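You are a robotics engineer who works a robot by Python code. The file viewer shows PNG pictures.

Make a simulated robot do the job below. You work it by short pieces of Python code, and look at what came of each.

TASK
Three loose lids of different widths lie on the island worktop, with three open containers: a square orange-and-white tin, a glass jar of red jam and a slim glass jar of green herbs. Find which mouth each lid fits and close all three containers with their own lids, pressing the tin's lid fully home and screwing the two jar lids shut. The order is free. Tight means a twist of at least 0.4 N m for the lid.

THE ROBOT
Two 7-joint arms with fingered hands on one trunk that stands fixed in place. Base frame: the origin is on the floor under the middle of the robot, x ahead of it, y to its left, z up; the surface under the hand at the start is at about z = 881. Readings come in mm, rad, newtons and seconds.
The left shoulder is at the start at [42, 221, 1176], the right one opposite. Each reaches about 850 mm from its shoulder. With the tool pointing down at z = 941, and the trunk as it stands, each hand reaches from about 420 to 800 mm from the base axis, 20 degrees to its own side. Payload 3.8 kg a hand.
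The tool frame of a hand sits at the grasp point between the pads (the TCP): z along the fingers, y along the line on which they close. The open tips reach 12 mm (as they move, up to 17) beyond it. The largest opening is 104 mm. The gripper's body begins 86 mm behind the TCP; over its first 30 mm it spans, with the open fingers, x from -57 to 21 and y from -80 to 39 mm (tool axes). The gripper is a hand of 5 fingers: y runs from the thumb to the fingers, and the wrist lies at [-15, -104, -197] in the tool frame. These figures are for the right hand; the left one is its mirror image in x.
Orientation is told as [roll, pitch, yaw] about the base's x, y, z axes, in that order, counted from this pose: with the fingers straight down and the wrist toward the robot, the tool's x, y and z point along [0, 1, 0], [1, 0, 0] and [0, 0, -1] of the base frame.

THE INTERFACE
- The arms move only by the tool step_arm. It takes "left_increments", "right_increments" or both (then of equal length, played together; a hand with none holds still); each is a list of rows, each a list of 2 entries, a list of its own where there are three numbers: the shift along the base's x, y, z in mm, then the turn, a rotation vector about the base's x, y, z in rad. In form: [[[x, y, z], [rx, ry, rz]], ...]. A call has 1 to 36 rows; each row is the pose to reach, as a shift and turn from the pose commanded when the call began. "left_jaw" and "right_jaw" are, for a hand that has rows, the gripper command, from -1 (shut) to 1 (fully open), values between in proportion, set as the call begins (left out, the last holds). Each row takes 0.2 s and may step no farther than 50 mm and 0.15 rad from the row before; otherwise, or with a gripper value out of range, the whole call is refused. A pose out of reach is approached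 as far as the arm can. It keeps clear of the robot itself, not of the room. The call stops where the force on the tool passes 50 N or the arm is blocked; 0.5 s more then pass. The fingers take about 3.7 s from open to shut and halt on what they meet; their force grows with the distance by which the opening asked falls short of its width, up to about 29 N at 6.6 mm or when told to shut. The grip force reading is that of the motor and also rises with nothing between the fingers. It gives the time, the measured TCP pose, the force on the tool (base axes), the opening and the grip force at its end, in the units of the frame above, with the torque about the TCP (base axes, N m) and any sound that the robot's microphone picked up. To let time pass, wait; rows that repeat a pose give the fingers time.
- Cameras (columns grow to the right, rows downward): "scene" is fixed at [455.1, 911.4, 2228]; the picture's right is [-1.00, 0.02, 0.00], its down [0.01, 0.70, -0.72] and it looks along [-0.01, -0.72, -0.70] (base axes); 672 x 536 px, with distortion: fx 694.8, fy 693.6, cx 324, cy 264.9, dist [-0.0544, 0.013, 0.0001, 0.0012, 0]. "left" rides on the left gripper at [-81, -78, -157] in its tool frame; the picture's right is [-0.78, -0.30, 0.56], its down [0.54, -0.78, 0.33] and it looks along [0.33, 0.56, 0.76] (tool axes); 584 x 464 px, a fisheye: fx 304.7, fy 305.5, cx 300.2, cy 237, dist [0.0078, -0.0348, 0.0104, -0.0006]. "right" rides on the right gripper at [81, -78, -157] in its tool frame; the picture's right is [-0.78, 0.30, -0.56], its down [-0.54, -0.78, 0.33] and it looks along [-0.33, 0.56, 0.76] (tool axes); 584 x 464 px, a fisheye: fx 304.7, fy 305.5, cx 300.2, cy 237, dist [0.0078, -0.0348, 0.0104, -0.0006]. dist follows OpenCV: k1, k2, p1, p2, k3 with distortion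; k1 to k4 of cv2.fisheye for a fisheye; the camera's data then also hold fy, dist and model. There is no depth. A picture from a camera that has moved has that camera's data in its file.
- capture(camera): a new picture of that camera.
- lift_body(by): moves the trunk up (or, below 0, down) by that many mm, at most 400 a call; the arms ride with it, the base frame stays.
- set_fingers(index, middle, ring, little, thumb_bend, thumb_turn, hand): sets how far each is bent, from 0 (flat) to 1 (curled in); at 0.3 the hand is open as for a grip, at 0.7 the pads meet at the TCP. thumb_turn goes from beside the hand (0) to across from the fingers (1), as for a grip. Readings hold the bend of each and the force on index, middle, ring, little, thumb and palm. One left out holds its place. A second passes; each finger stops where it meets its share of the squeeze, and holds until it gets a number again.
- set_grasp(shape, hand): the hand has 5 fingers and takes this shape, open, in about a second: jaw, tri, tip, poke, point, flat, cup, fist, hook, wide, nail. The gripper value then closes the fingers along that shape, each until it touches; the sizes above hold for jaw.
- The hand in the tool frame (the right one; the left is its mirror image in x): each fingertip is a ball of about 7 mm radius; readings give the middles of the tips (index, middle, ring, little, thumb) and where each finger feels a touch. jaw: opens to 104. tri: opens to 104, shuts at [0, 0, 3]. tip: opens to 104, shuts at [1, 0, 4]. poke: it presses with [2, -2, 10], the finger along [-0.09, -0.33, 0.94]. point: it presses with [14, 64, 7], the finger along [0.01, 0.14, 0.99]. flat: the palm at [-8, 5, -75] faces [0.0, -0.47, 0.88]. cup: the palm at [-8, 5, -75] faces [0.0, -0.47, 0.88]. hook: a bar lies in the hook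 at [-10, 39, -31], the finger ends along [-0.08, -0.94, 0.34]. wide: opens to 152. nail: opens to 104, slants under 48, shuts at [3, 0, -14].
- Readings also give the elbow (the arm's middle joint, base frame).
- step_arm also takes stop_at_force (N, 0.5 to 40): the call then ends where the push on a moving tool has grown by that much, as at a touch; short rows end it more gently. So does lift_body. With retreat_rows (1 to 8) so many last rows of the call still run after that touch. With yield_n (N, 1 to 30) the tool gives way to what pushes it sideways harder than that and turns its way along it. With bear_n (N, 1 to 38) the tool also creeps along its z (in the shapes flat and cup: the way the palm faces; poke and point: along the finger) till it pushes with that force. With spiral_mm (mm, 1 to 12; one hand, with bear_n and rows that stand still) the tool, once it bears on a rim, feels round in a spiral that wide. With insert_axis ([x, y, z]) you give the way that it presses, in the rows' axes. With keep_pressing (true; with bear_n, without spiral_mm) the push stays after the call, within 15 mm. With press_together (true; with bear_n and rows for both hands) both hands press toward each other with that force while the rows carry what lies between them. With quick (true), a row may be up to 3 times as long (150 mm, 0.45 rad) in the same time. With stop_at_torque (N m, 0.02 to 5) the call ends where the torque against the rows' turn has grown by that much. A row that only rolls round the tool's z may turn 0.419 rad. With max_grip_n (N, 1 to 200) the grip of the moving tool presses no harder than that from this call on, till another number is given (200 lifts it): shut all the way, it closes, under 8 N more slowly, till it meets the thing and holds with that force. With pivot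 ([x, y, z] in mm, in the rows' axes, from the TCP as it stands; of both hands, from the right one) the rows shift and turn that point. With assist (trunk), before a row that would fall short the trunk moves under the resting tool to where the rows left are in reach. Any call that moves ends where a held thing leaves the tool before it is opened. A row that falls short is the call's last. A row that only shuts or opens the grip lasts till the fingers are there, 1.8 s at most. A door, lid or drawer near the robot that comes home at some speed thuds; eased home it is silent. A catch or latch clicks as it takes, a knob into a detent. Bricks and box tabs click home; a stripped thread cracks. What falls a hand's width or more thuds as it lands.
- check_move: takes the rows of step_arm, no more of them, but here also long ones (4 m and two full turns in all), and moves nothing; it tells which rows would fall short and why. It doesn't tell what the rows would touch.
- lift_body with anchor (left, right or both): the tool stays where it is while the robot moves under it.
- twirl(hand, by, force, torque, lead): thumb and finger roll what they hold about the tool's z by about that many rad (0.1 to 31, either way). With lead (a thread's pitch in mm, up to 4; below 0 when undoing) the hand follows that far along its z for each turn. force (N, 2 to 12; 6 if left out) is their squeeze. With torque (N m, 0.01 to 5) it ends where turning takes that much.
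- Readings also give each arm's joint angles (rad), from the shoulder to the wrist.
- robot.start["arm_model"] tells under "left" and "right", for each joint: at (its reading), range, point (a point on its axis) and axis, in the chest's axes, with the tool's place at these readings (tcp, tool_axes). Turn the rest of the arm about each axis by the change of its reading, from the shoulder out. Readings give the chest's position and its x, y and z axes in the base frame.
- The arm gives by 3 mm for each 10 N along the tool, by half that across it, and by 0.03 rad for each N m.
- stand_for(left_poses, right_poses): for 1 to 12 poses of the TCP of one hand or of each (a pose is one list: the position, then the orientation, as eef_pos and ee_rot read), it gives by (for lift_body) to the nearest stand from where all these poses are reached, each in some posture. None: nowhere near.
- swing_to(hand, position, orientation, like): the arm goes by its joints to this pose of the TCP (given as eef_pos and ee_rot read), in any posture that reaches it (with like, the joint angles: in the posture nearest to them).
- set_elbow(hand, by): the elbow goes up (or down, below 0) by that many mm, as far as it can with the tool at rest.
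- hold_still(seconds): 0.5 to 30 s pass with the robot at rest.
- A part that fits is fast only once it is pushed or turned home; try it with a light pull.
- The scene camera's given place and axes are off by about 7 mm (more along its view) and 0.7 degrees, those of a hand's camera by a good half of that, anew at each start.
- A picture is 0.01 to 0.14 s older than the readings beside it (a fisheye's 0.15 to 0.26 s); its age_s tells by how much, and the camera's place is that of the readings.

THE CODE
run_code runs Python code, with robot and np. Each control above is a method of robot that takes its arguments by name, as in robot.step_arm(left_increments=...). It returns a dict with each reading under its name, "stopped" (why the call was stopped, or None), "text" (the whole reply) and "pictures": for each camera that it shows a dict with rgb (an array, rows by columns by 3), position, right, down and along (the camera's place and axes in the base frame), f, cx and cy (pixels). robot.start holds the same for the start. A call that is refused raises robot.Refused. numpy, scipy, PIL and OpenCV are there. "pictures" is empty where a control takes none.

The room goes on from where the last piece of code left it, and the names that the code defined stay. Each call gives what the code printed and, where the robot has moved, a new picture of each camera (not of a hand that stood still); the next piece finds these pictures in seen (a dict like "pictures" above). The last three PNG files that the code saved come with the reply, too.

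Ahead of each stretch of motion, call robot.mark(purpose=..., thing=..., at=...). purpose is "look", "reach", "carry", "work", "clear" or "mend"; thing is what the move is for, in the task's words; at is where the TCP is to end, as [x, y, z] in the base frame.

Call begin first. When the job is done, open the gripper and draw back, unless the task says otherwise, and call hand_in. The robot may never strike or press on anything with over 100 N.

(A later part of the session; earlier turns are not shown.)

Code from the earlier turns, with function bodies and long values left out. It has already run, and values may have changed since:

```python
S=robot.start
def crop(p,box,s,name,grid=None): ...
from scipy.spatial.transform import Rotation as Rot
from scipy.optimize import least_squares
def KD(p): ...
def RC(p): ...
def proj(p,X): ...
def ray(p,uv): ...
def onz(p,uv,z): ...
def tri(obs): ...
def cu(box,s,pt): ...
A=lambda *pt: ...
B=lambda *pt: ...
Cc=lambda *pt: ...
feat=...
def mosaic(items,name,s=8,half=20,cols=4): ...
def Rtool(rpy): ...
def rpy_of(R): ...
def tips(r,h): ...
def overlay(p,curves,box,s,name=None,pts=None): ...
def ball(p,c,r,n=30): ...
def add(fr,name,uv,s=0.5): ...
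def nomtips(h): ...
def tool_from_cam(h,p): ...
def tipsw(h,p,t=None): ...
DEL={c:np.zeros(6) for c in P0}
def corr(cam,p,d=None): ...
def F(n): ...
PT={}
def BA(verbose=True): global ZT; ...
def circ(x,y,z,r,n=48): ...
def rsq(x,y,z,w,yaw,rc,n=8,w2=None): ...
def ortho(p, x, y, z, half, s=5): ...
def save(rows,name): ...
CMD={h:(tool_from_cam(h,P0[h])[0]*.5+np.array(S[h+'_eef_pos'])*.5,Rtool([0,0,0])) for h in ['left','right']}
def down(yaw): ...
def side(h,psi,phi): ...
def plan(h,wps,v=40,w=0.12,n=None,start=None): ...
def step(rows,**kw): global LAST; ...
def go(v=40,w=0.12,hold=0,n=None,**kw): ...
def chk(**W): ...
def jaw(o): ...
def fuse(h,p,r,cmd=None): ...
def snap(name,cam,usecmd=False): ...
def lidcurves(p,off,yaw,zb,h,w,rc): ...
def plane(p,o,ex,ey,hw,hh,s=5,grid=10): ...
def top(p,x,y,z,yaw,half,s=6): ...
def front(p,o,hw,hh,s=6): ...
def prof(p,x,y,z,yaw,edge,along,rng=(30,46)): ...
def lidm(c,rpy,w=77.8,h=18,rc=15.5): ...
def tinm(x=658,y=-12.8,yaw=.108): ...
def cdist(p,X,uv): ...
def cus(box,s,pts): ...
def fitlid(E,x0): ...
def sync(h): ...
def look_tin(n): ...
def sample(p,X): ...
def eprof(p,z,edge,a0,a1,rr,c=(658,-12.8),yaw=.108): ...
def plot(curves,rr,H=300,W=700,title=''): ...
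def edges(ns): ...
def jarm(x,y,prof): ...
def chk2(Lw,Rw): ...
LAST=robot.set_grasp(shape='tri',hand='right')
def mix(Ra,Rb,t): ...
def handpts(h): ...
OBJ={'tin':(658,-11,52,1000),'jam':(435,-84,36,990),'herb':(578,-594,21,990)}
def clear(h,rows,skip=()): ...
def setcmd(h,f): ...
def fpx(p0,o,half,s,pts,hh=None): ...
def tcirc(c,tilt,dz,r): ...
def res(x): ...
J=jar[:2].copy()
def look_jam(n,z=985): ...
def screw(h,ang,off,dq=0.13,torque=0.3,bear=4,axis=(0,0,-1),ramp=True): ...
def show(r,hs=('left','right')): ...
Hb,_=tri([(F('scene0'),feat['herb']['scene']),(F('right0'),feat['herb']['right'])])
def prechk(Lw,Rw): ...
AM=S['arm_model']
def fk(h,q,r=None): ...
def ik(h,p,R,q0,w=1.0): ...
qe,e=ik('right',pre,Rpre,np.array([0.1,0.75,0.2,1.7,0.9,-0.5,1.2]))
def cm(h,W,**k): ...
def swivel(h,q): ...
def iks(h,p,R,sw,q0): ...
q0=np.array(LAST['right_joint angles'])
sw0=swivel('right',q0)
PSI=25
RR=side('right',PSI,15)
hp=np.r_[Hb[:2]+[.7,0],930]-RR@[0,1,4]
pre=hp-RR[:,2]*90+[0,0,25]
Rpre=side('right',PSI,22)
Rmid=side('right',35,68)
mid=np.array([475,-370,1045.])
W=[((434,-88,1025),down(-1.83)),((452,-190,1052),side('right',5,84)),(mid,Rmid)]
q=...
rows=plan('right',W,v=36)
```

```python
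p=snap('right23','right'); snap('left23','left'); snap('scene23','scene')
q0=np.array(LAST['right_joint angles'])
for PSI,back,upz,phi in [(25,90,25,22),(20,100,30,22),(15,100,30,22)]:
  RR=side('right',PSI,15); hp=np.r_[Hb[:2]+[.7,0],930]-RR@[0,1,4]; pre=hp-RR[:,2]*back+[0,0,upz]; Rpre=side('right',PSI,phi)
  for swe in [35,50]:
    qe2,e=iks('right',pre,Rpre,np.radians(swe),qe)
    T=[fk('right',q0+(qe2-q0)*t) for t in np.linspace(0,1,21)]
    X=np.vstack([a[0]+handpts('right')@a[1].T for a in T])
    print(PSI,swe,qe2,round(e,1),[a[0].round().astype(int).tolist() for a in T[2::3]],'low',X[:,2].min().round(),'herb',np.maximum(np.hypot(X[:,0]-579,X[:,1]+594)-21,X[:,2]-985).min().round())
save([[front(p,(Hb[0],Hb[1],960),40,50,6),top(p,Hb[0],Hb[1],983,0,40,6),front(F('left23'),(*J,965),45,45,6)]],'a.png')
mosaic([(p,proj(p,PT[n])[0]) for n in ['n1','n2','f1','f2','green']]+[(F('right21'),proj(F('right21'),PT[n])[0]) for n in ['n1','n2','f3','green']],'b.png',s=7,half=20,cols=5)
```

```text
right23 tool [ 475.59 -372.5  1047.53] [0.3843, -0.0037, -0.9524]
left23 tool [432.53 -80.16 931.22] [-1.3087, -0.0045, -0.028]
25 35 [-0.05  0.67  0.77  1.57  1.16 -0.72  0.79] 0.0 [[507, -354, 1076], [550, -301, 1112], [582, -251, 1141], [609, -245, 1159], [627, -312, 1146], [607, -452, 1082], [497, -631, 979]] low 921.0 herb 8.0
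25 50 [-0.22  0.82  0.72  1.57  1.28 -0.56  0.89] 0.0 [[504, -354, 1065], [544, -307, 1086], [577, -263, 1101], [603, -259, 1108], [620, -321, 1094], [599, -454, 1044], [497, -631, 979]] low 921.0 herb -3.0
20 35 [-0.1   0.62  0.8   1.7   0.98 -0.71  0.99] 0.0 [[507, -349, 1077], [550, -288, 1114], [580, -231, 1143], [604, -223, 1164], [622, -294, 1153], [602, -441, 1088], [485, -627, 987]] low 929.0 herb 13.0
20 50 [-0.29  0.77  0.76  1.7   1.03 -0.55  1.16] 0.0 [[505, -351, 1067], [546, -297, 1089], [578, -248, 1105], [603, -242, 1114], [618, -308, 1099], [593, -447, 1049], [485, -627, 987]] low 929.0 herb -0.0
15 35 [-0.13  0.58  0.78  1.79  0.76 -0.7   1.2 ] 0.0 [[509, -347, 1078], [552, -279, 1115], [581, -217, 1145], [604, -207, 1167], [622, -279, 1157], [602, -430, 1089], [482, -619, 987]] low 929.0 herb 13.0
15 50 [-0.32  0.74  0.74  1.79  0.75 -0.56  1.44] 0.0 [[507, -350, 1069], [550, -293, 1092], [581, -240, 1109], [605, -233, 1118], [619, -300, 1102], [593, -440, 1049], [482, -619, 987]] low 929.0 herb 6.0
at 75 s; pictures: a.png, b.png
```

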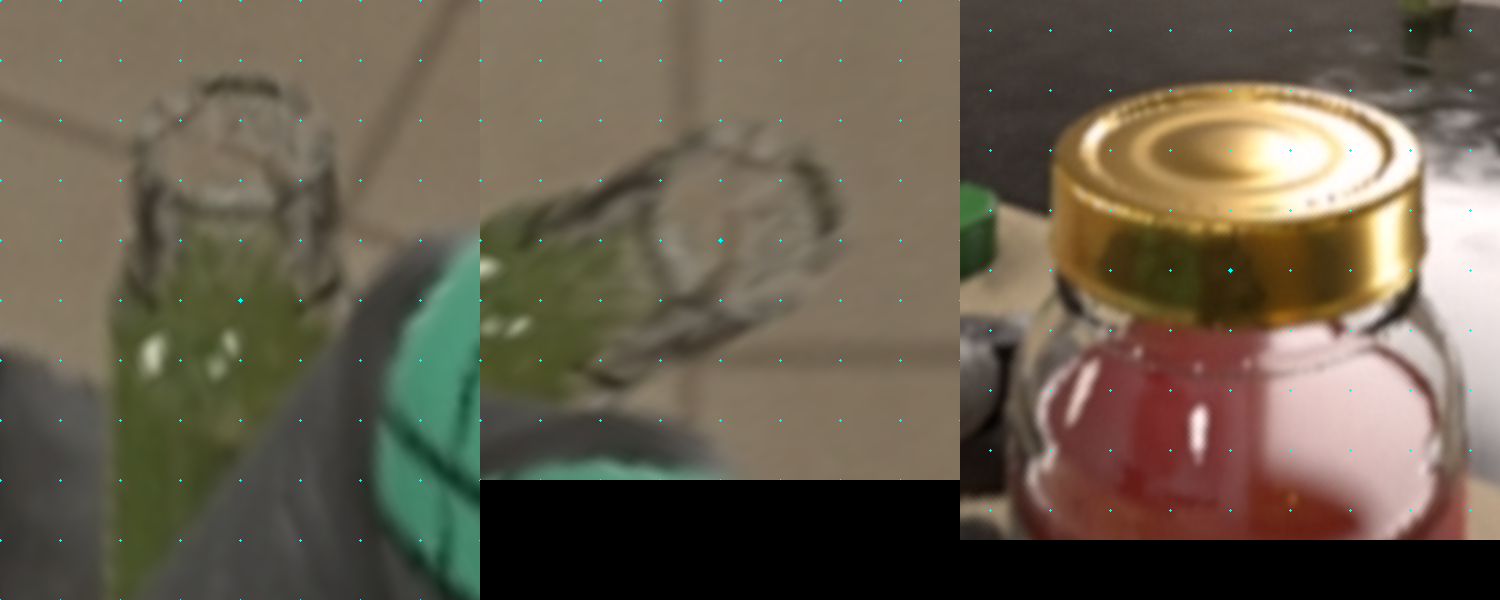

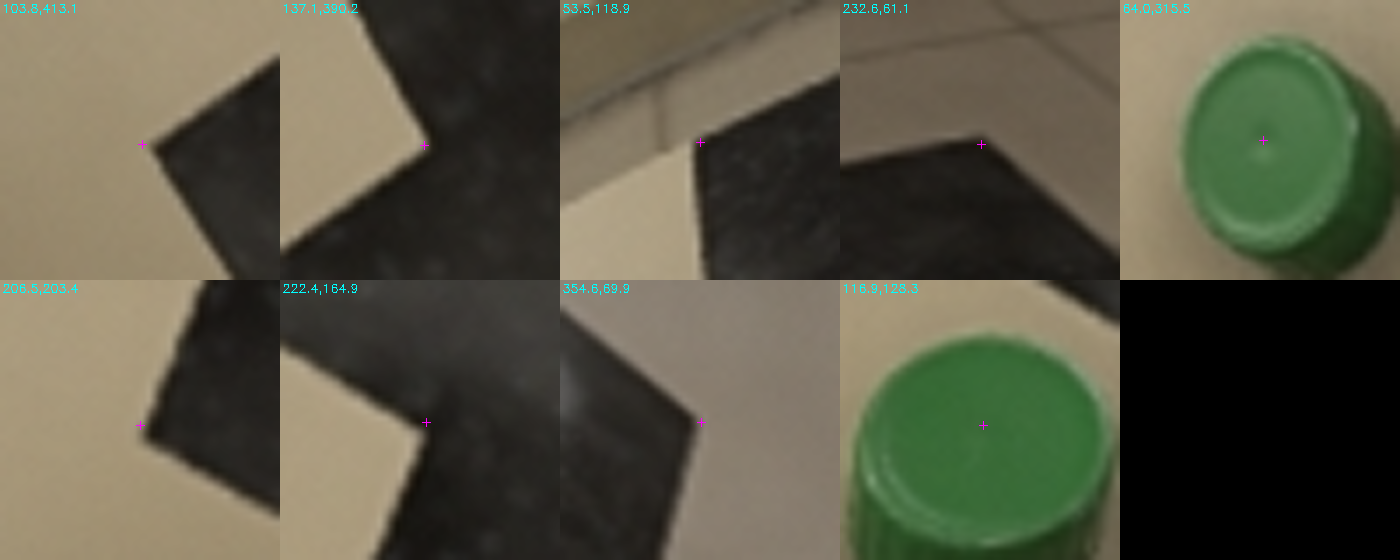

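```python
add('right23','n1',(105.3,413.6));add('right23','n2',(137.9,390.5));add('right23','f1',(52.4,119.0));add('right23','f2',(232.9,59.9));add('right23','green',(64.8,316.0),.8)
add('right21','n1',(206.9,205.2));add('right21','n2',(222.2,166.1));add('right21','f3',(354.5,69.6));add('right21','green',(117.3,130.3),.8)
add('right23','herb',proj(p,[Hb[0]+3,Hb[1]-4.4,983])[0],.8);add('scene0','herb',feat['herb']['scene'],.7);add('right0','herb',feat['herb']['right'],.8)
add('left12','herb',fpx(F('left12'),(Hb[0],Hb[1],935),40,4,[(795-640,110)],75)[0],.7)
BA(False); Hb=PT['herb'].copy(); print(Hb,PT['green'],ZT,DEL)
for P_,Rm in [((480,-420,1040),side('right',33,60)),((485,-460,1035),side('right',32,52)),((490,-500,1035),side('right',30,45))]:
  for swe in [80,70,60]:
    qe2,e=iks('right',np.array(P_,float),Rm,np.radians(swe),np.array([0.2,1.3,0.1,2.1,1.0,-1.2,1.5]))
    T=[fk('right',q0+(qe2-q0)*t) for t in np.linspace(0,1,7)]
    print(P_,swe,qe2,round(e,1),[a[0].round().astype(int).tolist() for a in T[1:-1]])
for PSI in [15,22,28]:
    RR=side('right',PSI,15); hp=np.r_[Hb[:2],930]-RR@[0,1,4]
    W=[((470,-540,1010),side('right',PSI+5,38)),(hp-RR[:,2]*100+[0,0,5],side('right',PSI,19)),(hp-RR[:,2]*55,RR),(hp,RR),(hp+[0,0,25],RR),((445,-205,955),side('right',85,15)),((445,-205,931),side('right',85,15))]
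    print(PSI,prechk([],W))
```

```text
[ 580.03 -595.98  983.15] [ 610.79 -180.28  897.78] 881.2709590265773 {'scene': array([ 3.04,  0.27, -6.42,  0.  , -0.01,  0.  ]), 'right': array([ 2.83,  2.  ,  2.43,  0.  , -0.  , -0.01]), 'left': array([-0.59,  2.68,  2.48, -0.  , -0.01, -0.  ])}
(480, -420, 1040) 80 [-0.74  1.37  1.    2.2   0.92 -1.24  1.69] 0.0 [[485, -359, 1051], [495, -342, 1050], [500, -332, 1046], [500, -342, 1041], [494, -373, 1037]]
(480, -420, 1040) 70 [-0.27  1.26  0.61  2.2   0.85 -1.36  1.59] 0.0 [[488, -357, 1057], [499, -334, 1061], [507, -318, 1059], [508, -323, 1055], [501, -358, 1047]]
(480, -420, 1040) 60 [-0.05  1.12  0.47  2.2   0.78 -1.47  1.49] 0.0 [[491, -353, 1064], [505, -322, 1073], [514, -299, 1075], [516, -303, 1071], [509, -343, 1059]]
(485, -460, 1035) 80 [-0.92  1.27  1.13  2.14  0.92 -1.01  1.66] 0.0 [[493, -350, 1051], [508, -321, 1048], [517, -309, 1041], [519, -329, 1033], [508, -385, 1027]]
(485, -460, 1035) 70 [-0.52  1.18  0.83  2.14  0.88 -1.13  1.56] 0.0 [[495, -349, 1057], [512, -316, 1060], [523, -296, 1057], [526, -312, 1051], [517, -370, 1040]]
(485, -460, 1035) 60 [-0.27  1.06  0.67  2.14  0.82 -1.24  1.45] 0.0 [[497, -346, 1065], [516, -306, 1073], [528, -281, 1075], [533, -293, 1070], [525, -355, 1055]]
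(490, -500, 1035) 80 [-0.96  1.21  1.15  2.05  0.95 -0.84  1.64] 0.0 [[499, -346, 1051], [520, -312, 1048], [532, -300, 1041], [536, -330, 1031], [523, -405, 1023]]
(490, -500, 1035) 70 [-0.61  1.13  0.91  2.05  0.91 -0.95  1.53] 0.0 [[501, -345, 1058], [523, -307, 1061], [538, -288, 1059], [544, -312, 1052], [532, -389, 1038]]
(490, -500, 1035) 60 [-0.37  1.02  0.77  2.05  0.87 -1.06  1.43] 0.0 [[503, -342, 1066], [527, -298, 1075], [543, -273, 1079], [551, -295, 1074], [540, -375, 1055]]
15 ['right hand would fall short: row 3, 4, 5, 6, 7 (row 3: joint 1, 3 at its end (1 is at the shoulder); short by 12.0 mm and 0.017 rad; another posture of the arm reaches the last pose; with assist the robot looks for a place from which the rows are in reach)']
22 ['every row is in reach']
28 ['every row is in reach']
at 75 s; pictures: scene
```

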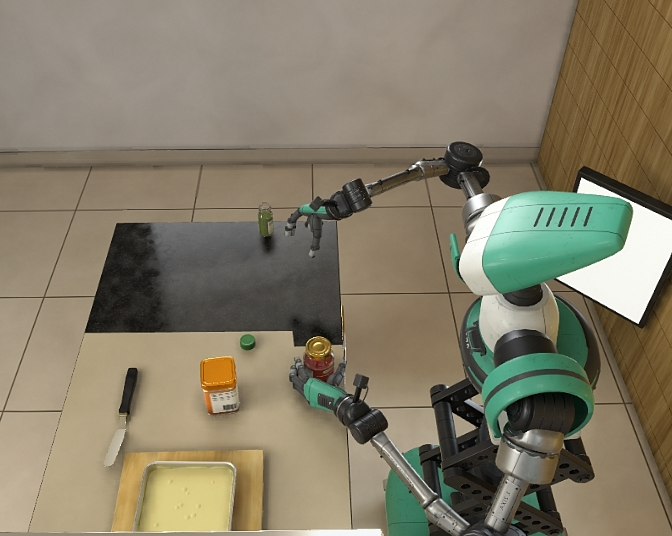

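```python
best=None
for dP,Rm in [((0,0,0),Rmid),((2,-15,-2),side('right',35,66)),((4,-30,-4),side('right',35,64))]:
  for swe in [84,80,76]:
    P_=np.array(LAST['right_eef_pos'])+dP
    qe2,e=iks('right',P_,Rm,np.radians(swe),np.array([0.2,1.3,0.1,2.1,1.0,-1.2,1.5]))
    T=np.array([fk('right',q0+(qe2-q0)*t)[0] for t in np.linspace(0,1,7)])
    print(dP,swe,qe2,round(e,1),T[1:-1].round().astype(int).tolist())
    if dP==(2,-15,-2) and swe==76: best=(P_,Rm,qe2,e,np.linalg.norm(T-T[0],axis=1).max())
P_,Rm,qe2,e,dev=best
PSI=22; RR=side('right',PSI,15); hp=np.r_[Hb[:2],930]-RR@[0,1,4]
if e<1 and abs(qe2[0])<.8 and dev<45:
    robot.mark(purpose='reach',thing='the slim glass jar of green herbs',at=hp.round().tolist())
    LAST=robot.swing_to(hand='right',position=P_.tolist(),orientation=rpy_of(Rm).tolist(),like=qe2.tolist()); show(LAST,['right'])
    LAST=robot.set_grasp(shape='jaw',hand='right'); show(LAST,['right']); CMD['right']=(P_,Rm)
    W=[((470,-540,1005),side('right',PSI+5,36)),(hp-RR[:,2]*100+[0,0,3],side('right',PSI,18)),(hp-RR[:,2]*55,RR)]
    print(cm('right',W,v=36)); clear('right',plan('right',W,v=36))
```

```text
(0, 0, 0) 84 [ 0.06  1.53  0.23  2.24  0.97 -1.43  1.74] 0.0 [[477, -371, 1049], [478, -368, 1050], [479, -366, 1050], [479, -364, 1049], [478, -366, 1048]]
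(0, 0, 0) 80 [ 0.2   1.46  0.11  2.24  0.94 -1.48  1.71] 0.0 [[478, -369, 1051], [481, -363, 1053], [483, -357, 1053], [483, -355, 1052], [481, -360, 1050]]
(0, 0, 0) 76 [ 0.25  1.4   0.09  2.24  0.91 -1.53  1.67] 0.0 [[479, -367, 1053], [483, -358, 1057], [486, -349, 1057], [487, -346, 1055], [484, -353, 1052]]
(2, -15, -2) 84 [-0.68  1.5   0.96  2.22  0.97 -1.36  1.72] 0.0 [[479, -368, 1049], [482, -362, 1049], [485, -358, 1047], [485, -361, 1045], [482, -371, 1044]]
(2, -15, -2) 80 [-0.22  1.45  0.52  2.22  0.94 -1.41  1.69] 0.0 [[480, -367, 1051], [484, -359, 1052], [487, -353, 1051], [488, -353, 1049], [485, -365, 1046]]
(2, -15, -2) 76 [-0.04  1.39  0.36  2.22  0.91 -1.45  1.65] 0.0 [[481, -366, 1053], [487, -355, 1056], [491, -345, 1056], [491, -345, 1053], [488, -359, 1049]]
(4, -30, -4) 84 [-0.93  1.46  1.19  2.2   0.97 -1.28  1.7 ] 0.0 [[482, -365, 1049], [487, -355, 1048], [490, -350, 1044], [490, -357, 1041], [486, -376, 1039]]
(4, -30, -4) 80 [-0.51  1.42  0.8   2.2   0.94 -1.33  1.66] 0.0 [[482, -365, 1051], [489, -353, 1051], [493, -346, 1049], [493, -350, 1046], [489, -370, 1043]]
(4, -30, -4) 76 [-0.26  1.37  0.58  2.2   0.91 -1.38  1.63] 0.0 [[483, -364, 1053], [491, -350, 1055], [496, -340, 1054], [497, -343, 1050], [492, -364, 1046]]
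t 79.4 stopped: None
right pos [478.7, -387.4, 1043.6] rot [0.42, 0.003, -0.958] F [-0.8, 0.3, -0.4] M [-0.01, 0.02, -0.04] open 79.6 grip 0.0
   ff [0.1, 0.0, 0.1, 0.1, 0.0, 0.0] tips [[9.0, 47.2, 4.1], [-9.6, 46.8, 4.3], [-24.9, -6.8, -54.9], [-36.3, -7.9, -62.0], [0.4, -47.9, 2.8]] q [-0.035, 1.401, 0.356, 2.215, 0.918, -1.442, 1.651] elbow [64.1, -510.2, 1133.0]
t 80.3 stopped: None
right pos [479.1, -387.2, 1043.7] rot [0.42, 0.003, -0.958] F [-0.4, -0.2, -0.2] M [0.0, 0.0, 0.0] open 98.3 grip 0.1
   ff [0.0, 0.1, 0.1, 0.0, 0.0, 0.1] tips [[6.2, 56.3, 3.7], [-10.8, 59.1, 4.4], [-28.8, 52.3, 1.5], [-43.6, 47.2, -13.4], [0.0, -59.1, 2.2]] q [-0.033, 1.403, 0.356, 2.215, 0.918, -1.442, 1.653] elbow [64.4, -506.4, 1134.3]
(11, 'every row is in reach')
{'tin': 305, 'jam': 210, 'herb': 35, 'table': 5}
at 80 s; pictures: scene, right
```

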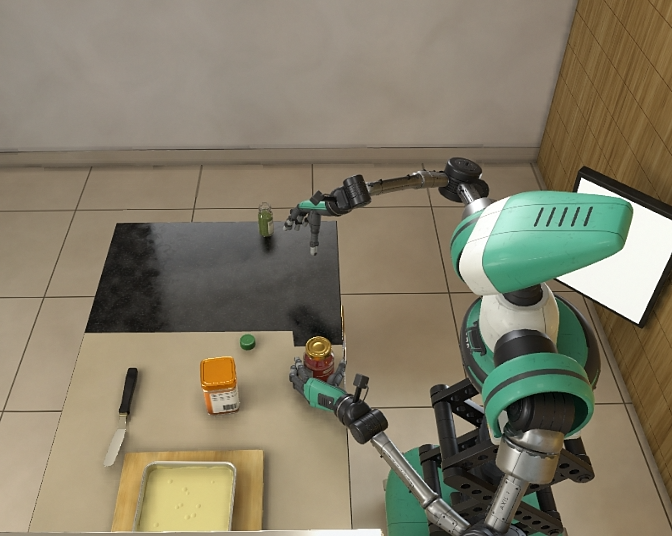

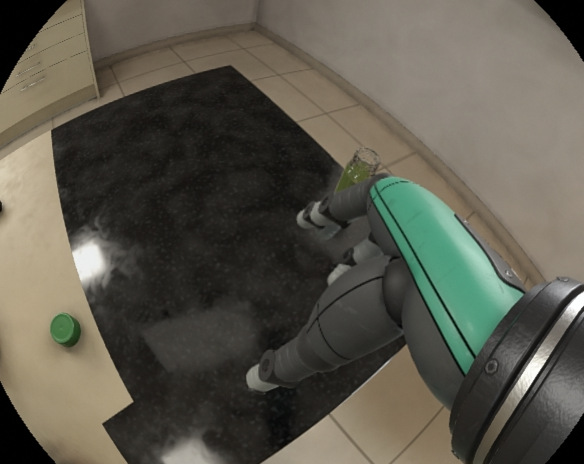

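```python
r=go(right=W,v=36,right_jaw=jaw(68))
p=snap('right24','right'); snap('scene24','scene')
HP=[(983,15.5),(965,15.5),(950,21),(884,21)]
save([[front(p,(Hb[0],Hb[1],935),40,75,6),top(p,Hb[0],Hb[1],983,0,30,7),overlay(p,jarm(*Hb[:2],HP),(150,180,330,370),3)]],'a.png')
print(tips(r,'right'))
```

```text
t 83.0 stopped: None
right pos [524.2, -616.3, 943.8] rot [1.303, -0.003, -1.185] F [-0.3, 0.8, 0.2] M [0.01, 0.04, -0.02] open 70.1 grip 0.1
   ff [0.0, 0.1, 0.0, 0.1, 0.0, 0.0] tips [[6.4, 40.6, 5.3], [-11.4, 40.1, 4.3], [-27.0, 42.2, 0.4], [-43.2, 42.8, -12.9], [0.5, -41.8, 3.1]] q [-0.014, 0.621, 0.632, 1.496, 1.208, -0.482, 0.773] elbow [37.3, -405.4, 946.9]
  | right joints allow a turn about the tool's z of: [2.094, 0.0]
   cmd right [ 526.82 -616.4   945.27] [1.309, -0.0, -1.187]
right24 tool [ 524.91 -616.71  943.35] [1.303, -0.0038, -1.1841]
[[ 545.78 -651.34  948.69]
 [ 540.35 -653.06  931.79]
 [ 533.85 -658.01  917.78]
 [ 518.23 -665.04  905.68]
 [ 511.36 -576.4   943.34]]
at 83 s; pictures: scene, right, a.png
```

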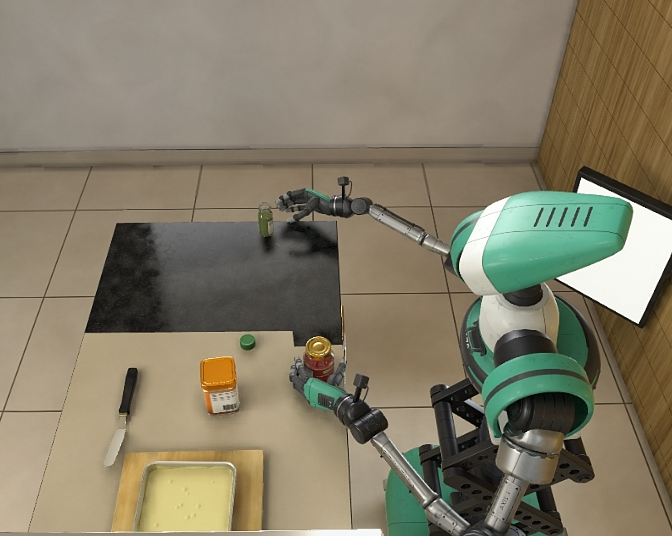

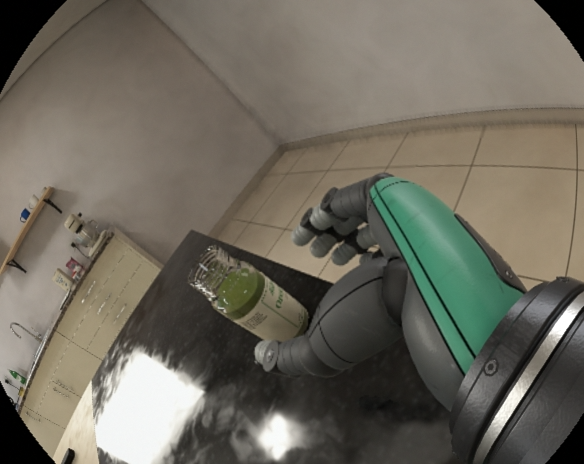

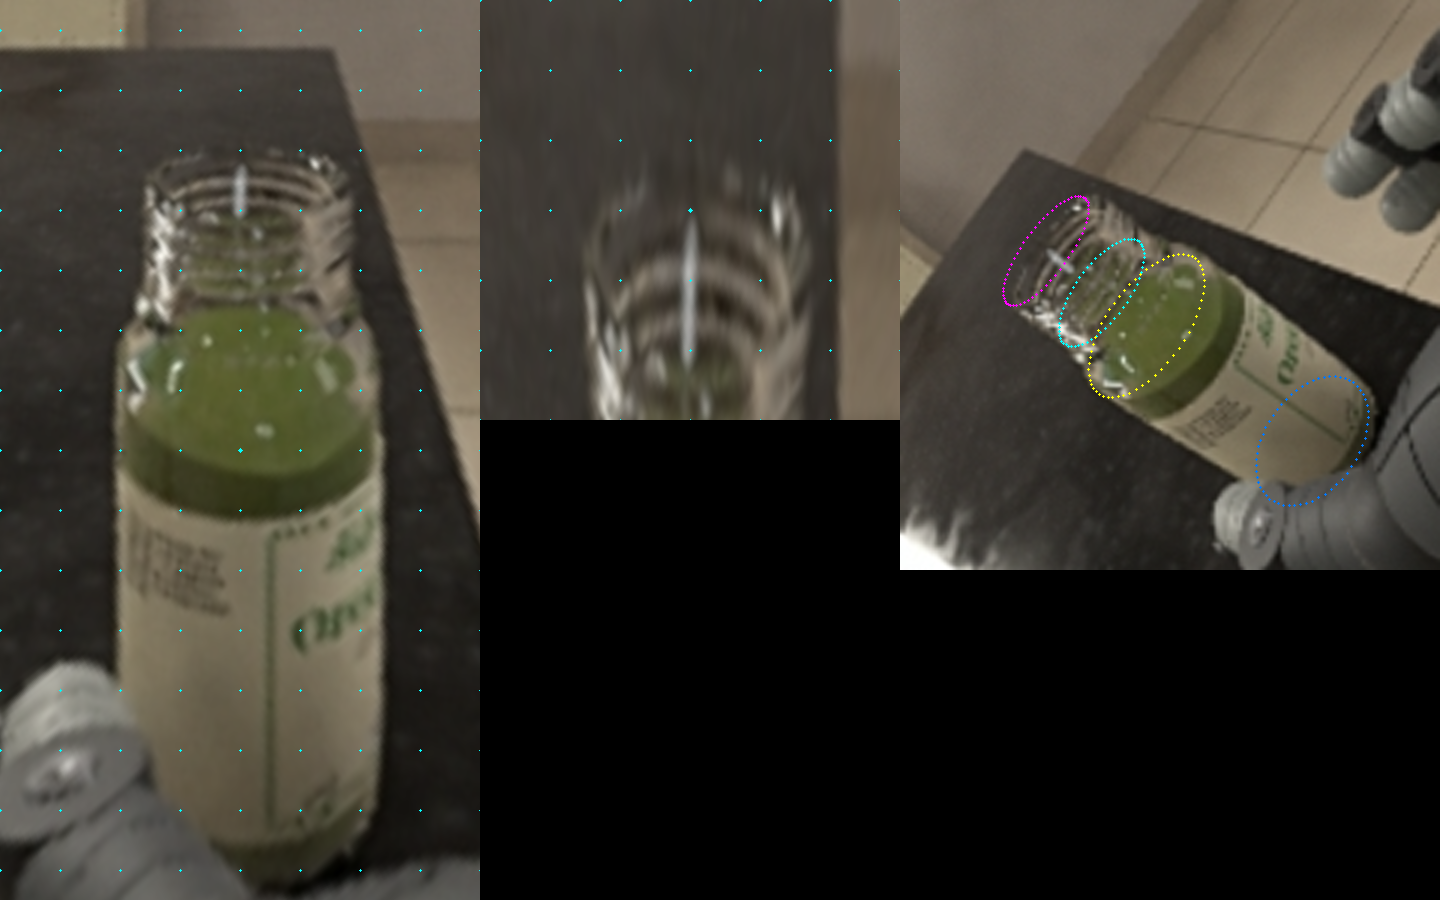

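```python
H0=np.array([579.5,-597.5]); setcmd('right','right24')
hp=np.r_[H0,930]-RR@[0,0.5,2.5]
r=go(right=[(hp,RR)],v=12,right_jaw=jaw(62))
print(hp,tips(r,'right'))
e=np.array(r['right_eef_pos'])-hp
if not r['stopped'] and np.linalg.norm(r['right_force'])<2.5 and np.linalg.norm(e)<3:
    r=step({'right':[[[0,0,0],[0,0,0]]]},right_jaw=-1)
p=snap('right25','right'); snap('scene25','scene'); snap('left25','left')
save([[front(p,(*H0,935),40,75,6),front(F('left25'),(*H0,935),40,75,6),front(F('scene25'),(*H0,935),40,75,6)]],'a.png')
```

```text
t 84.8 stopped: None
right pos [576.8, -597.7, 932.2] rot [1.315, 0.002, -1.186] F [-0.7, 0.0, 0.6] M [0.0, -0.01, 0.01] open 64.9 grip 0.0
   ff [0.1, 0.0, 0.1, 0.0, 0.0, 0.1] tips [[6.1, 37.8, 5.3], [-10.6, 37.9, 3.8], [-27.3, 39.2, 0.4], [-42.4, 39.9, -12.0], [0.3, -38.6, 2.9]] q [0.166, 0.607, 0.489, 1.374, 1.107, -0.428, 0.805] elbow [79.9, -398.4, 943.7]
  | right joints allow a turn about the tool's z of: [1.92, 0.0]
   cmd right [ 577.07 -597.94  930.65] [1.309, 0.0, -1.187]
[ 577.07 -597.94  930.65] [[ 597.18 -630.24  936.68]
 [ 591.94 -632.43  920.91]
 [ 585.45 -636.43  905.61]
 [ 571.04 -643.    894.14]
 [ 564.98 -560.84  931.83]]
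t 86.7 stopped: None
right pos [577.3, -597.8, 932.7] rot [1.315, 0.0, -1.186] F [1.5, 0.3, 1.4] M [-0.06, -0.02, -0.04] open 33.6 grip 28.7
   ff [13.7, 9.3, 3.9, 0.0, 26.1, 0.0] tips [[4.7, 24.3, 3.6], [-11.4, 24.2, 4.0], [-28.3, 22.7, -0.4], [-42.9, 21.7, -11.6], [1.4, -25.5, 1.2]] q [0.169, 0.607, 0.487, 1.372, 1.107, -0.428, 0.805] elbow [79.9, -398.4, 943.7]
  | right_mean force: [0.13, -0.34, 0.2]
  | right_touch: [[5.2, 20.7, 1.6], [-11.2, 20.4, 3.5], [-27.3, 17.9, 0.9], -, [1.1, -20.9, 2.7]]
  | right joints allow a turn about the tool's z of: [1.92, 0.0]
   cmd right [ 577.07 -597.94  930.65] [1.309, 0.0, -1.187]
right25 tool [ 578.05 -597.16  933.26] [1.3138, 0.0005, -1.1852]
left25 tool [432.34 -80.3  931.22] [-1.3076, -0.004, -0.0269]
at 87 s; pictures: scene, right, a.png
```

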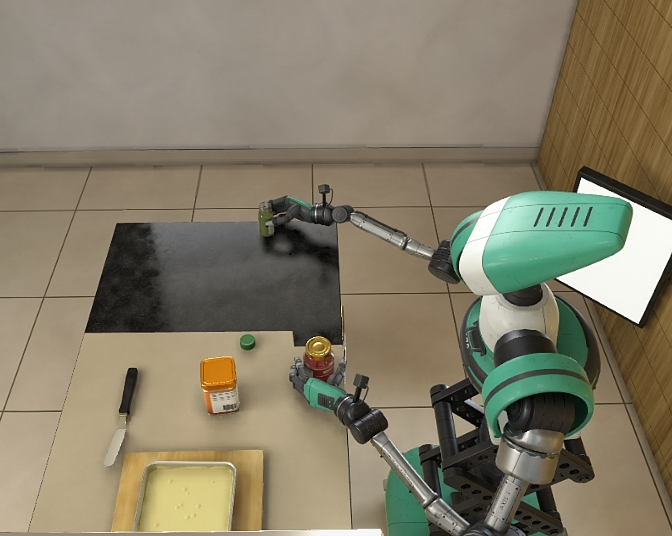

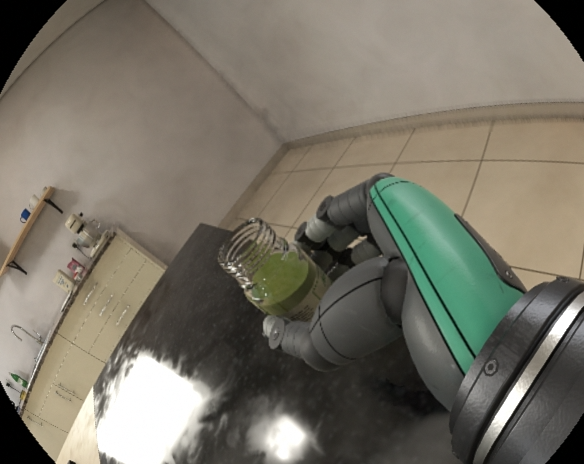

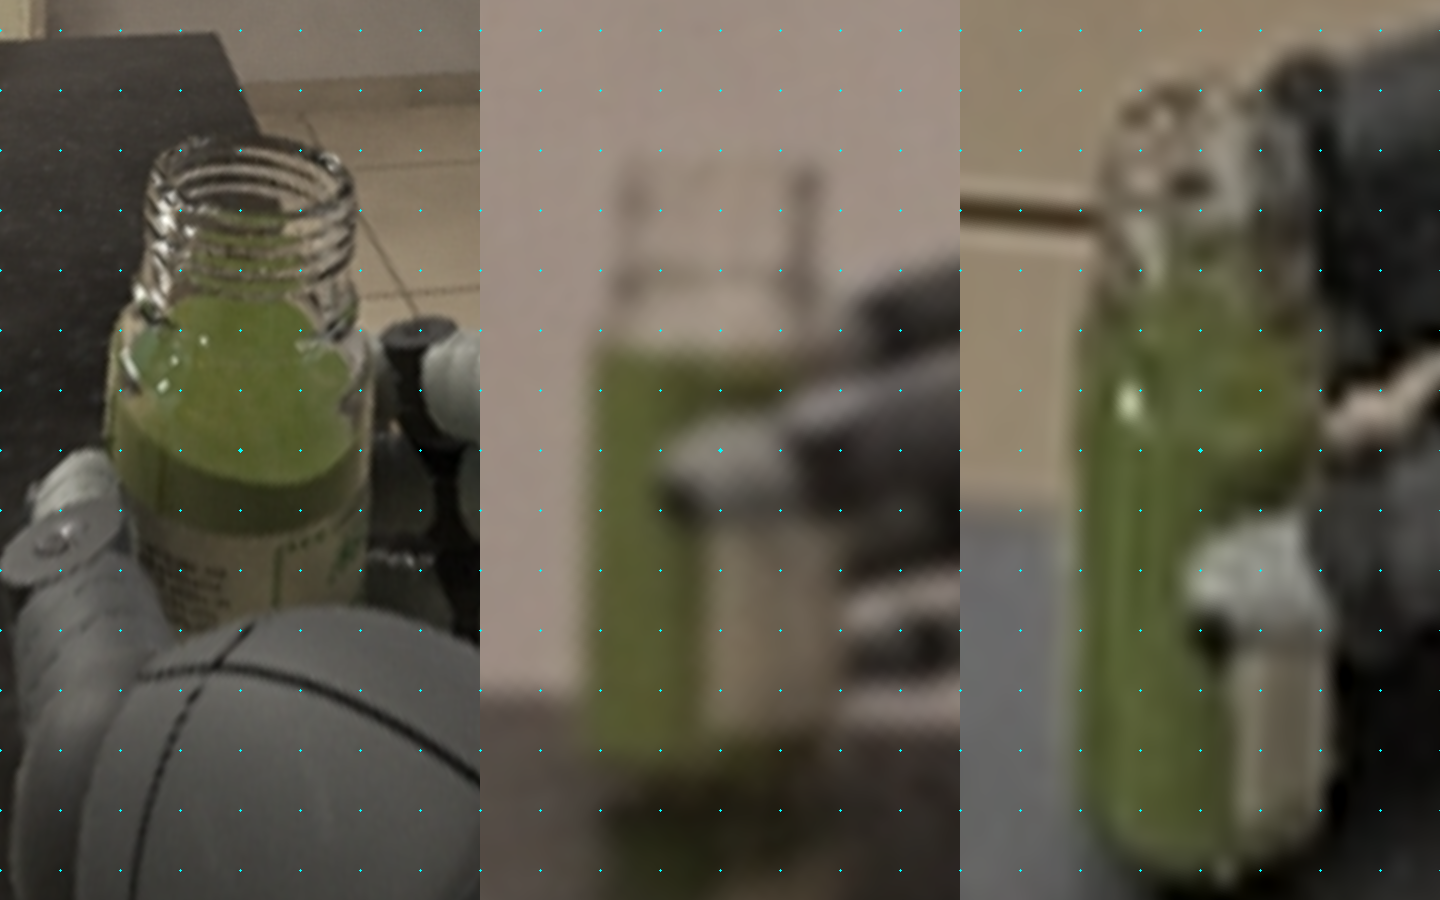

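```python
t25,R25=F('right25')['tool']; setcmd('right','right25'); sync('left')
axw=np.array([-0.015,-0.044,1.]); axw/=np.linalg.norm(axw)
AXT=R25.T@axw; RIMT=R25.T@(np.r_[H0+[-0.7,-2.1],980.5]-t25); BASET=RIMT-AXT*99.3; print(AXT,RIMT)
def holdpose(xy,psi,z=881.2):
    R=side('right',psi,15); a=R@AXT; R=Rot.from_rotvec(np.cross(a,[0,0,1])).as_matrix()@R
    return np.r_[xy,z]-R@BASET,R
GC=PT['green'].copy(); Rl=CMD['left'][1]
import re
def yawrange(xy,psi,y0=-0.7):
    out=[]
    for sgn in (1,-1):
        ys=[y0+sgn*0.2*k for k in range(1,12)]
        Lw=[((433,0,950),Rl),((500,0,1060),mix(Rl,down(y0),.6)),((560,-150,1050),down(y0)),((GC[0],GC[1],897),down(y0)),((GC[0],GC[1],1020),down(y0)),((*xy,1020),down(y0)),((*xy,985),down(y0))]+[((*xy,985),down(y)) for y in ys]
        Rw=[holdpose(H0,PSI,905),holdpose(xy,psi,905),holdpose(xy,psi)]
        t=prechk(Lw,Rw); o=[]
        for l in t:
            for m in re.finditer(r'(left|right) hand would fall short: row (\d+).*?\(row \d+: ([^;]*);',l):
                k=int(m[2]); o.append((m[1],round(ys[k-8],1) if m[1]=='left' and k>=8 else 'row%d'%k,m[3][:40]))
        out.append(o)
    return out
for xy,psi in [((445,-200),85),((420,-200),85),((480,-185),75),((530,-130),70),((470,60),45)]:
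    print(xy,psi,yawrange(xy,psi))
```

```text
[ 0.96  0.03 -0.28] [ 45.64   2.52 -12.22]
(445, -200) 85 [[('left', 0.7, 'joint 2 at its end (1 is at the shoulder')], [('left', -1.5, 'joint 7 at its end (1 is at the shoulder')]]
(420, -200) 85 [[('left', 0.9, 'joint 2 at its end (1 is at the shoulder')], [('left', -1.5, 'joint 7 at its end (1 is at the shoulder')]]
(480, -185) 75 [[('left', 0.9, 'joint 2 at its end (1 is at the shoulder')], [('left', -1.3, 'joint 7 at its end (1 is at the shoulder')]]
(530, -130) 70 [[('left', 1.1, 'joint 2 at its end (1 is at the shoulder')], [('left', -1.3, 'joint 7 at its end (1 is at the shoulder')]]
(470, 60) 45 [[], [('left', -1.1, 'joint 7 at its end (1 is at the shoulder')]]
at 87 s; pictures: scene
```

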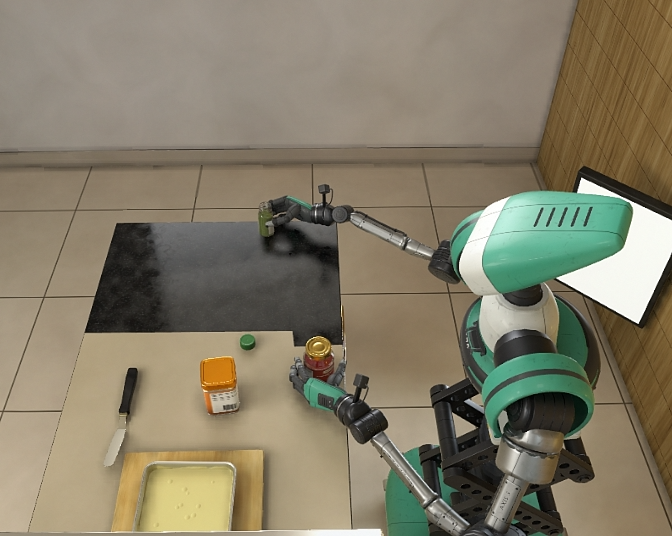

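```python
HX=np.array([450,-200.]); PS2=82
pf,Rf=holdpose(HX,PS2)
W=[holdpose(H0+[-1,3],PSI+1,897),holdpose((530,-400),50,915),holdpose(HX+[3,-12],PS2-2,900),holdpose(HX,PS2,887)]
print(cm('right',W,v=28,w=.1),pf)
robot.mark(purpose='carry',thing='the slim glass jar of green herbs',at=pf.round().tolist())
r=go(right=W,v=28,w=.1)
p=snap('right26','right'); snap('scene26','scene'); snap('left26','left')
save([[front(p,(*HX,941),40,75,6),front(F('left26'),(*HX,941),40,75,6),front(F('scene26'),(*HX,941),40,75,6)]],'a.png')
```

```text
(20, 'every row is in reach') [ 448.96 -201.08  933.21]
t 91.3 stopped: None
right pos [448.9, -202.1, 937.8] rot [1.284, -0.031, -0.142] F [0.1, 0.5, -1.3] M [0.0, 0.0, 0.02] open 32.2 grip 29.4
   ff [13.3, 9.6, 4.9, 0.0, 28.0, 0.0] tips [[5.2, 24.0, 3.9], [-11.4, 24.2, 4.0], [-28.3, 22.7, -0.4], [-42.9, 21.7, -11.6], [-1.1, -25.7, 3.2]] q [-0.202, 0.503, 0.26, 2.044, 1.635, -0.85, 0.305] elbow [-8.7, -368.2, 926.9]
  | right_touch: [[5.0, 20.5, 2.0], [-11.7, 20.0, 4.1], [-28.4, 19.3, 1.0], -, [-1.2, -22.1, 1.8]]
  | right joints allow a turn about the tool's z of: [2.793, -3.142]
   cmd right [ 448.96 -201.08  939.01] [1.283, -0.035, -0.139]
right26 tool [ 448.89 -201.44  937.4 ] [1.2845, -0.0317, -0.142]
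left26 tool [432.49 -80.3  931.22] [-1.3076, -0.004, -0.0269]
at 91 s; pictures: scene, right, a.png
```

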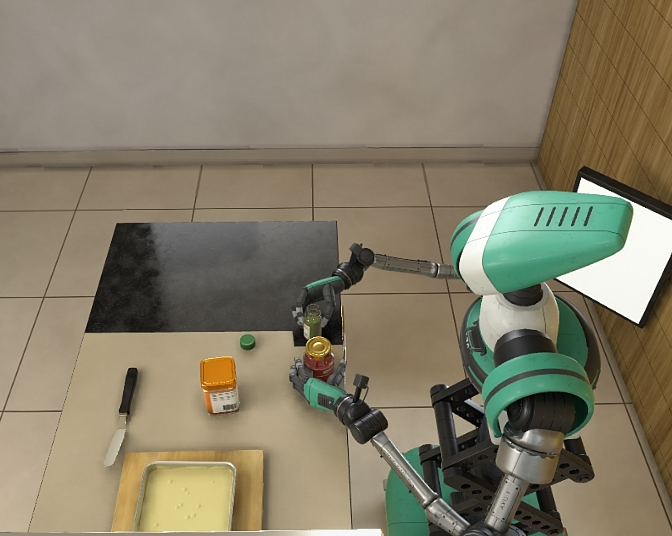

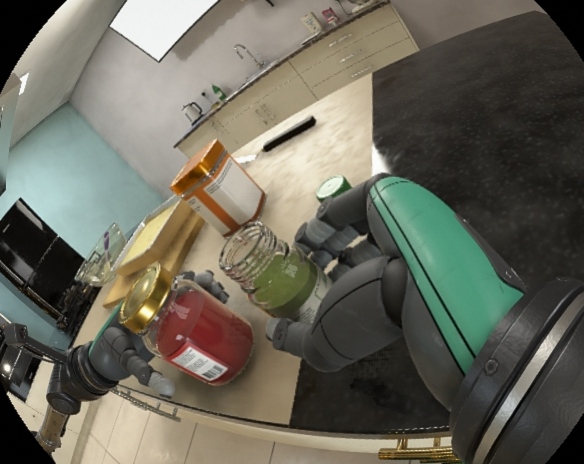

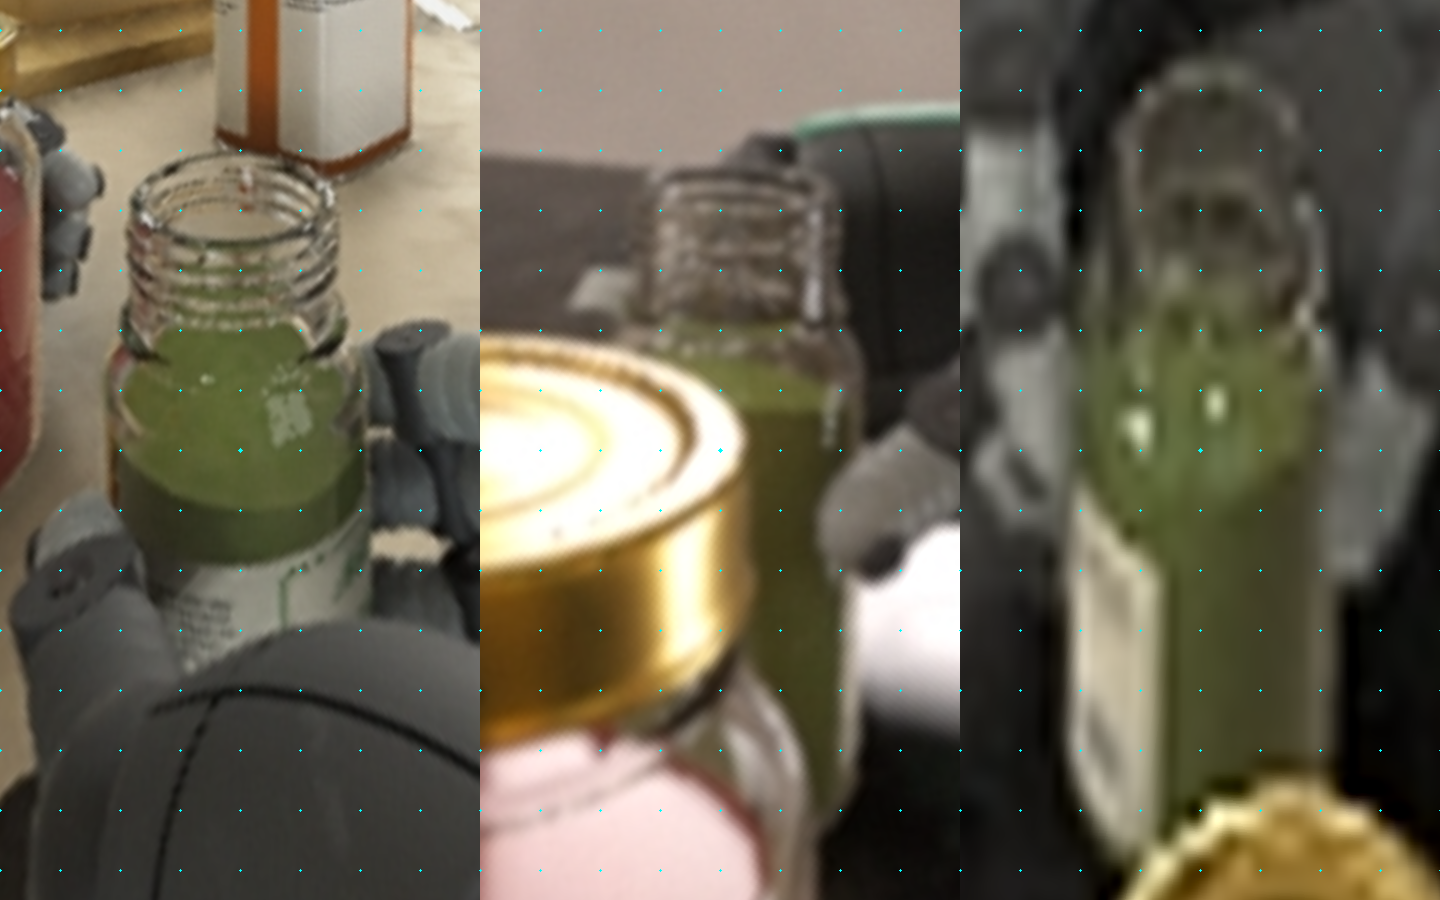

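```python
r=step({'right':[[[0,0,-z],[0,0.012*min(1,z/3),0]] for z in (1.5,3,4.2,5.4,6.6,7.8,9,10)]},stop_at_force=3.5)
YC=-0.3; sync('left'); Rl=CMD['left'][1]
cp=np.r_[GC[:2],897.5]-down(YC)@[0,-0.5,0]
W=[((433,-20,945),Rl),((465,10,1020),mix(Rl,down(YC),.35)),((535,-70,1055),mix(Rl,down(YC),.75)),((598,-165,1000),mix(Rl,down(YC),.98)),((cp[0],cp[1],932),down(YC))]
OBJ['herb']=(450,-200,50,985)
n,t=cm('left',W,v=36); print(n,t); rows=plan('left',W,v=36); m=clear('left',rows[2:])
if t.startswith('every') and min(m['tin'],m['herb'])>15 and m['jam']>8:
    robot.mark(purpose='reach',thing="the herb jar's green lid",at=cp.round().tolist())
    r=step({'left':rows})
    LAST=robot.set_grasp(shape='tri',hand='left'); show(LAST,['left'])
    p=snap('left27','left'); q=snap('right27','right'); snap('scene27','scene')
    save([[top(p,*GC[:2],898.5,YC,35,8),front(q,(*HX,941),40,55,6)]],'a.png')
```

```text
t 93.2 stopped: stopped in row 7 (right hand): the force on the tool changed by as much as was asked; the commanded pose now lies on the row's line, as far along as the tool got
right pos [448.1, -201.9, 932.5] rot [1.284, -0.02, -0.143] F [0.0, 0.2, 1.3] M [-0.02, -0.05, 0.01] open 32.2 grip 28.7
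   ff [13.6, 9.3, 4.7, 0.0, 27.6, 0.0] tips [[5.2, 24.0, 3.9], [-11.4, 24.2, 4.0], [-28.3, 22.7, -0.4], [-42.9, 21.7, -11.6], [-0.3, -26.2, 2.7]] q [-0.201, 0.504, 0.255, 2.035, 1.632, -0.85, 0.311] elbow [-9.7, -367.4, 926.3]
  | right_touch: [[4.9, 20.4, 1.0], [-11.0, 20.5, 3.2], [-27.0, 19.0, 0.4], -, [-0.1, -21.7, 2.8]]
  | right joints allow a turn about the tool's z of: [2.793, -2.967]
   cmd right [ 448.1 -201.9  932.5] [1.284, -0.02, -0.143]
20 every row is in reach
{'tin': 18, 'jam': 26, 'herb': 40, 'table': 1}
t 97.5 stopped: None
left pos [610.2, -180.1, 931.5] rot [-0.003, 0.002, -0.302] F [0.2, -0.1, -0.3] M [-0.01, -0.03, 0.02] open 92.4 grip 0.2
   ff [0.1, 0.1, 0.1, 0.0, 0.0, 0.1] tips [[-6.5, 53.3, 3.4], [10.9, 52.8, 3.9], [27.2, 53.5, 0.1], [42.4, 51.7, -16.4], [-0.1, -53.6, 3.0]] q [1.574, -0.215, -1.553, 0.806, -2.143, 1.063, -2.288] elbow [322.3, 132.2, 1146.2]
  | left joints allow a turn about the tool's z of: [0.349, -0.349]
   cmd left [ 611.26 -180.43  932.  ] [-0.0, 0.0, -0.3]
t 98.4 stopped: None
left pos [610.3, -180.1, 931.8] rot [-0.003, 0.002, -0.302] F [-0.7, 0.7, 0.7] M [-0.01, 0.01, 0.01] open 102.6 grip 0.0
   ff [0.0, 0.0, 0.0, 0.0, 0.0, 0.1] tips [[-8.1, 57.4, 3.9], [8.8, 58.7, 4.1], [25.1, -7.2, -53.3], [36.4, -8.6, -56.8], [-0.5, -59.4, 1.7]] q [1.574, -0.213, -1.553, 0.808, -2.145, 1.063, -2.285] elbow [322.3, 132.2, 1146.2]
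left27 tool [ 609.91 -180.1   931.95] [-0.0027, 0.0023, -0.3015]
right27 tool [ 448.72 -202.16  932.03] [1.2831, -0.0194, -0.1416]
at 98 s; pictures: scene, right, left, a.png
```

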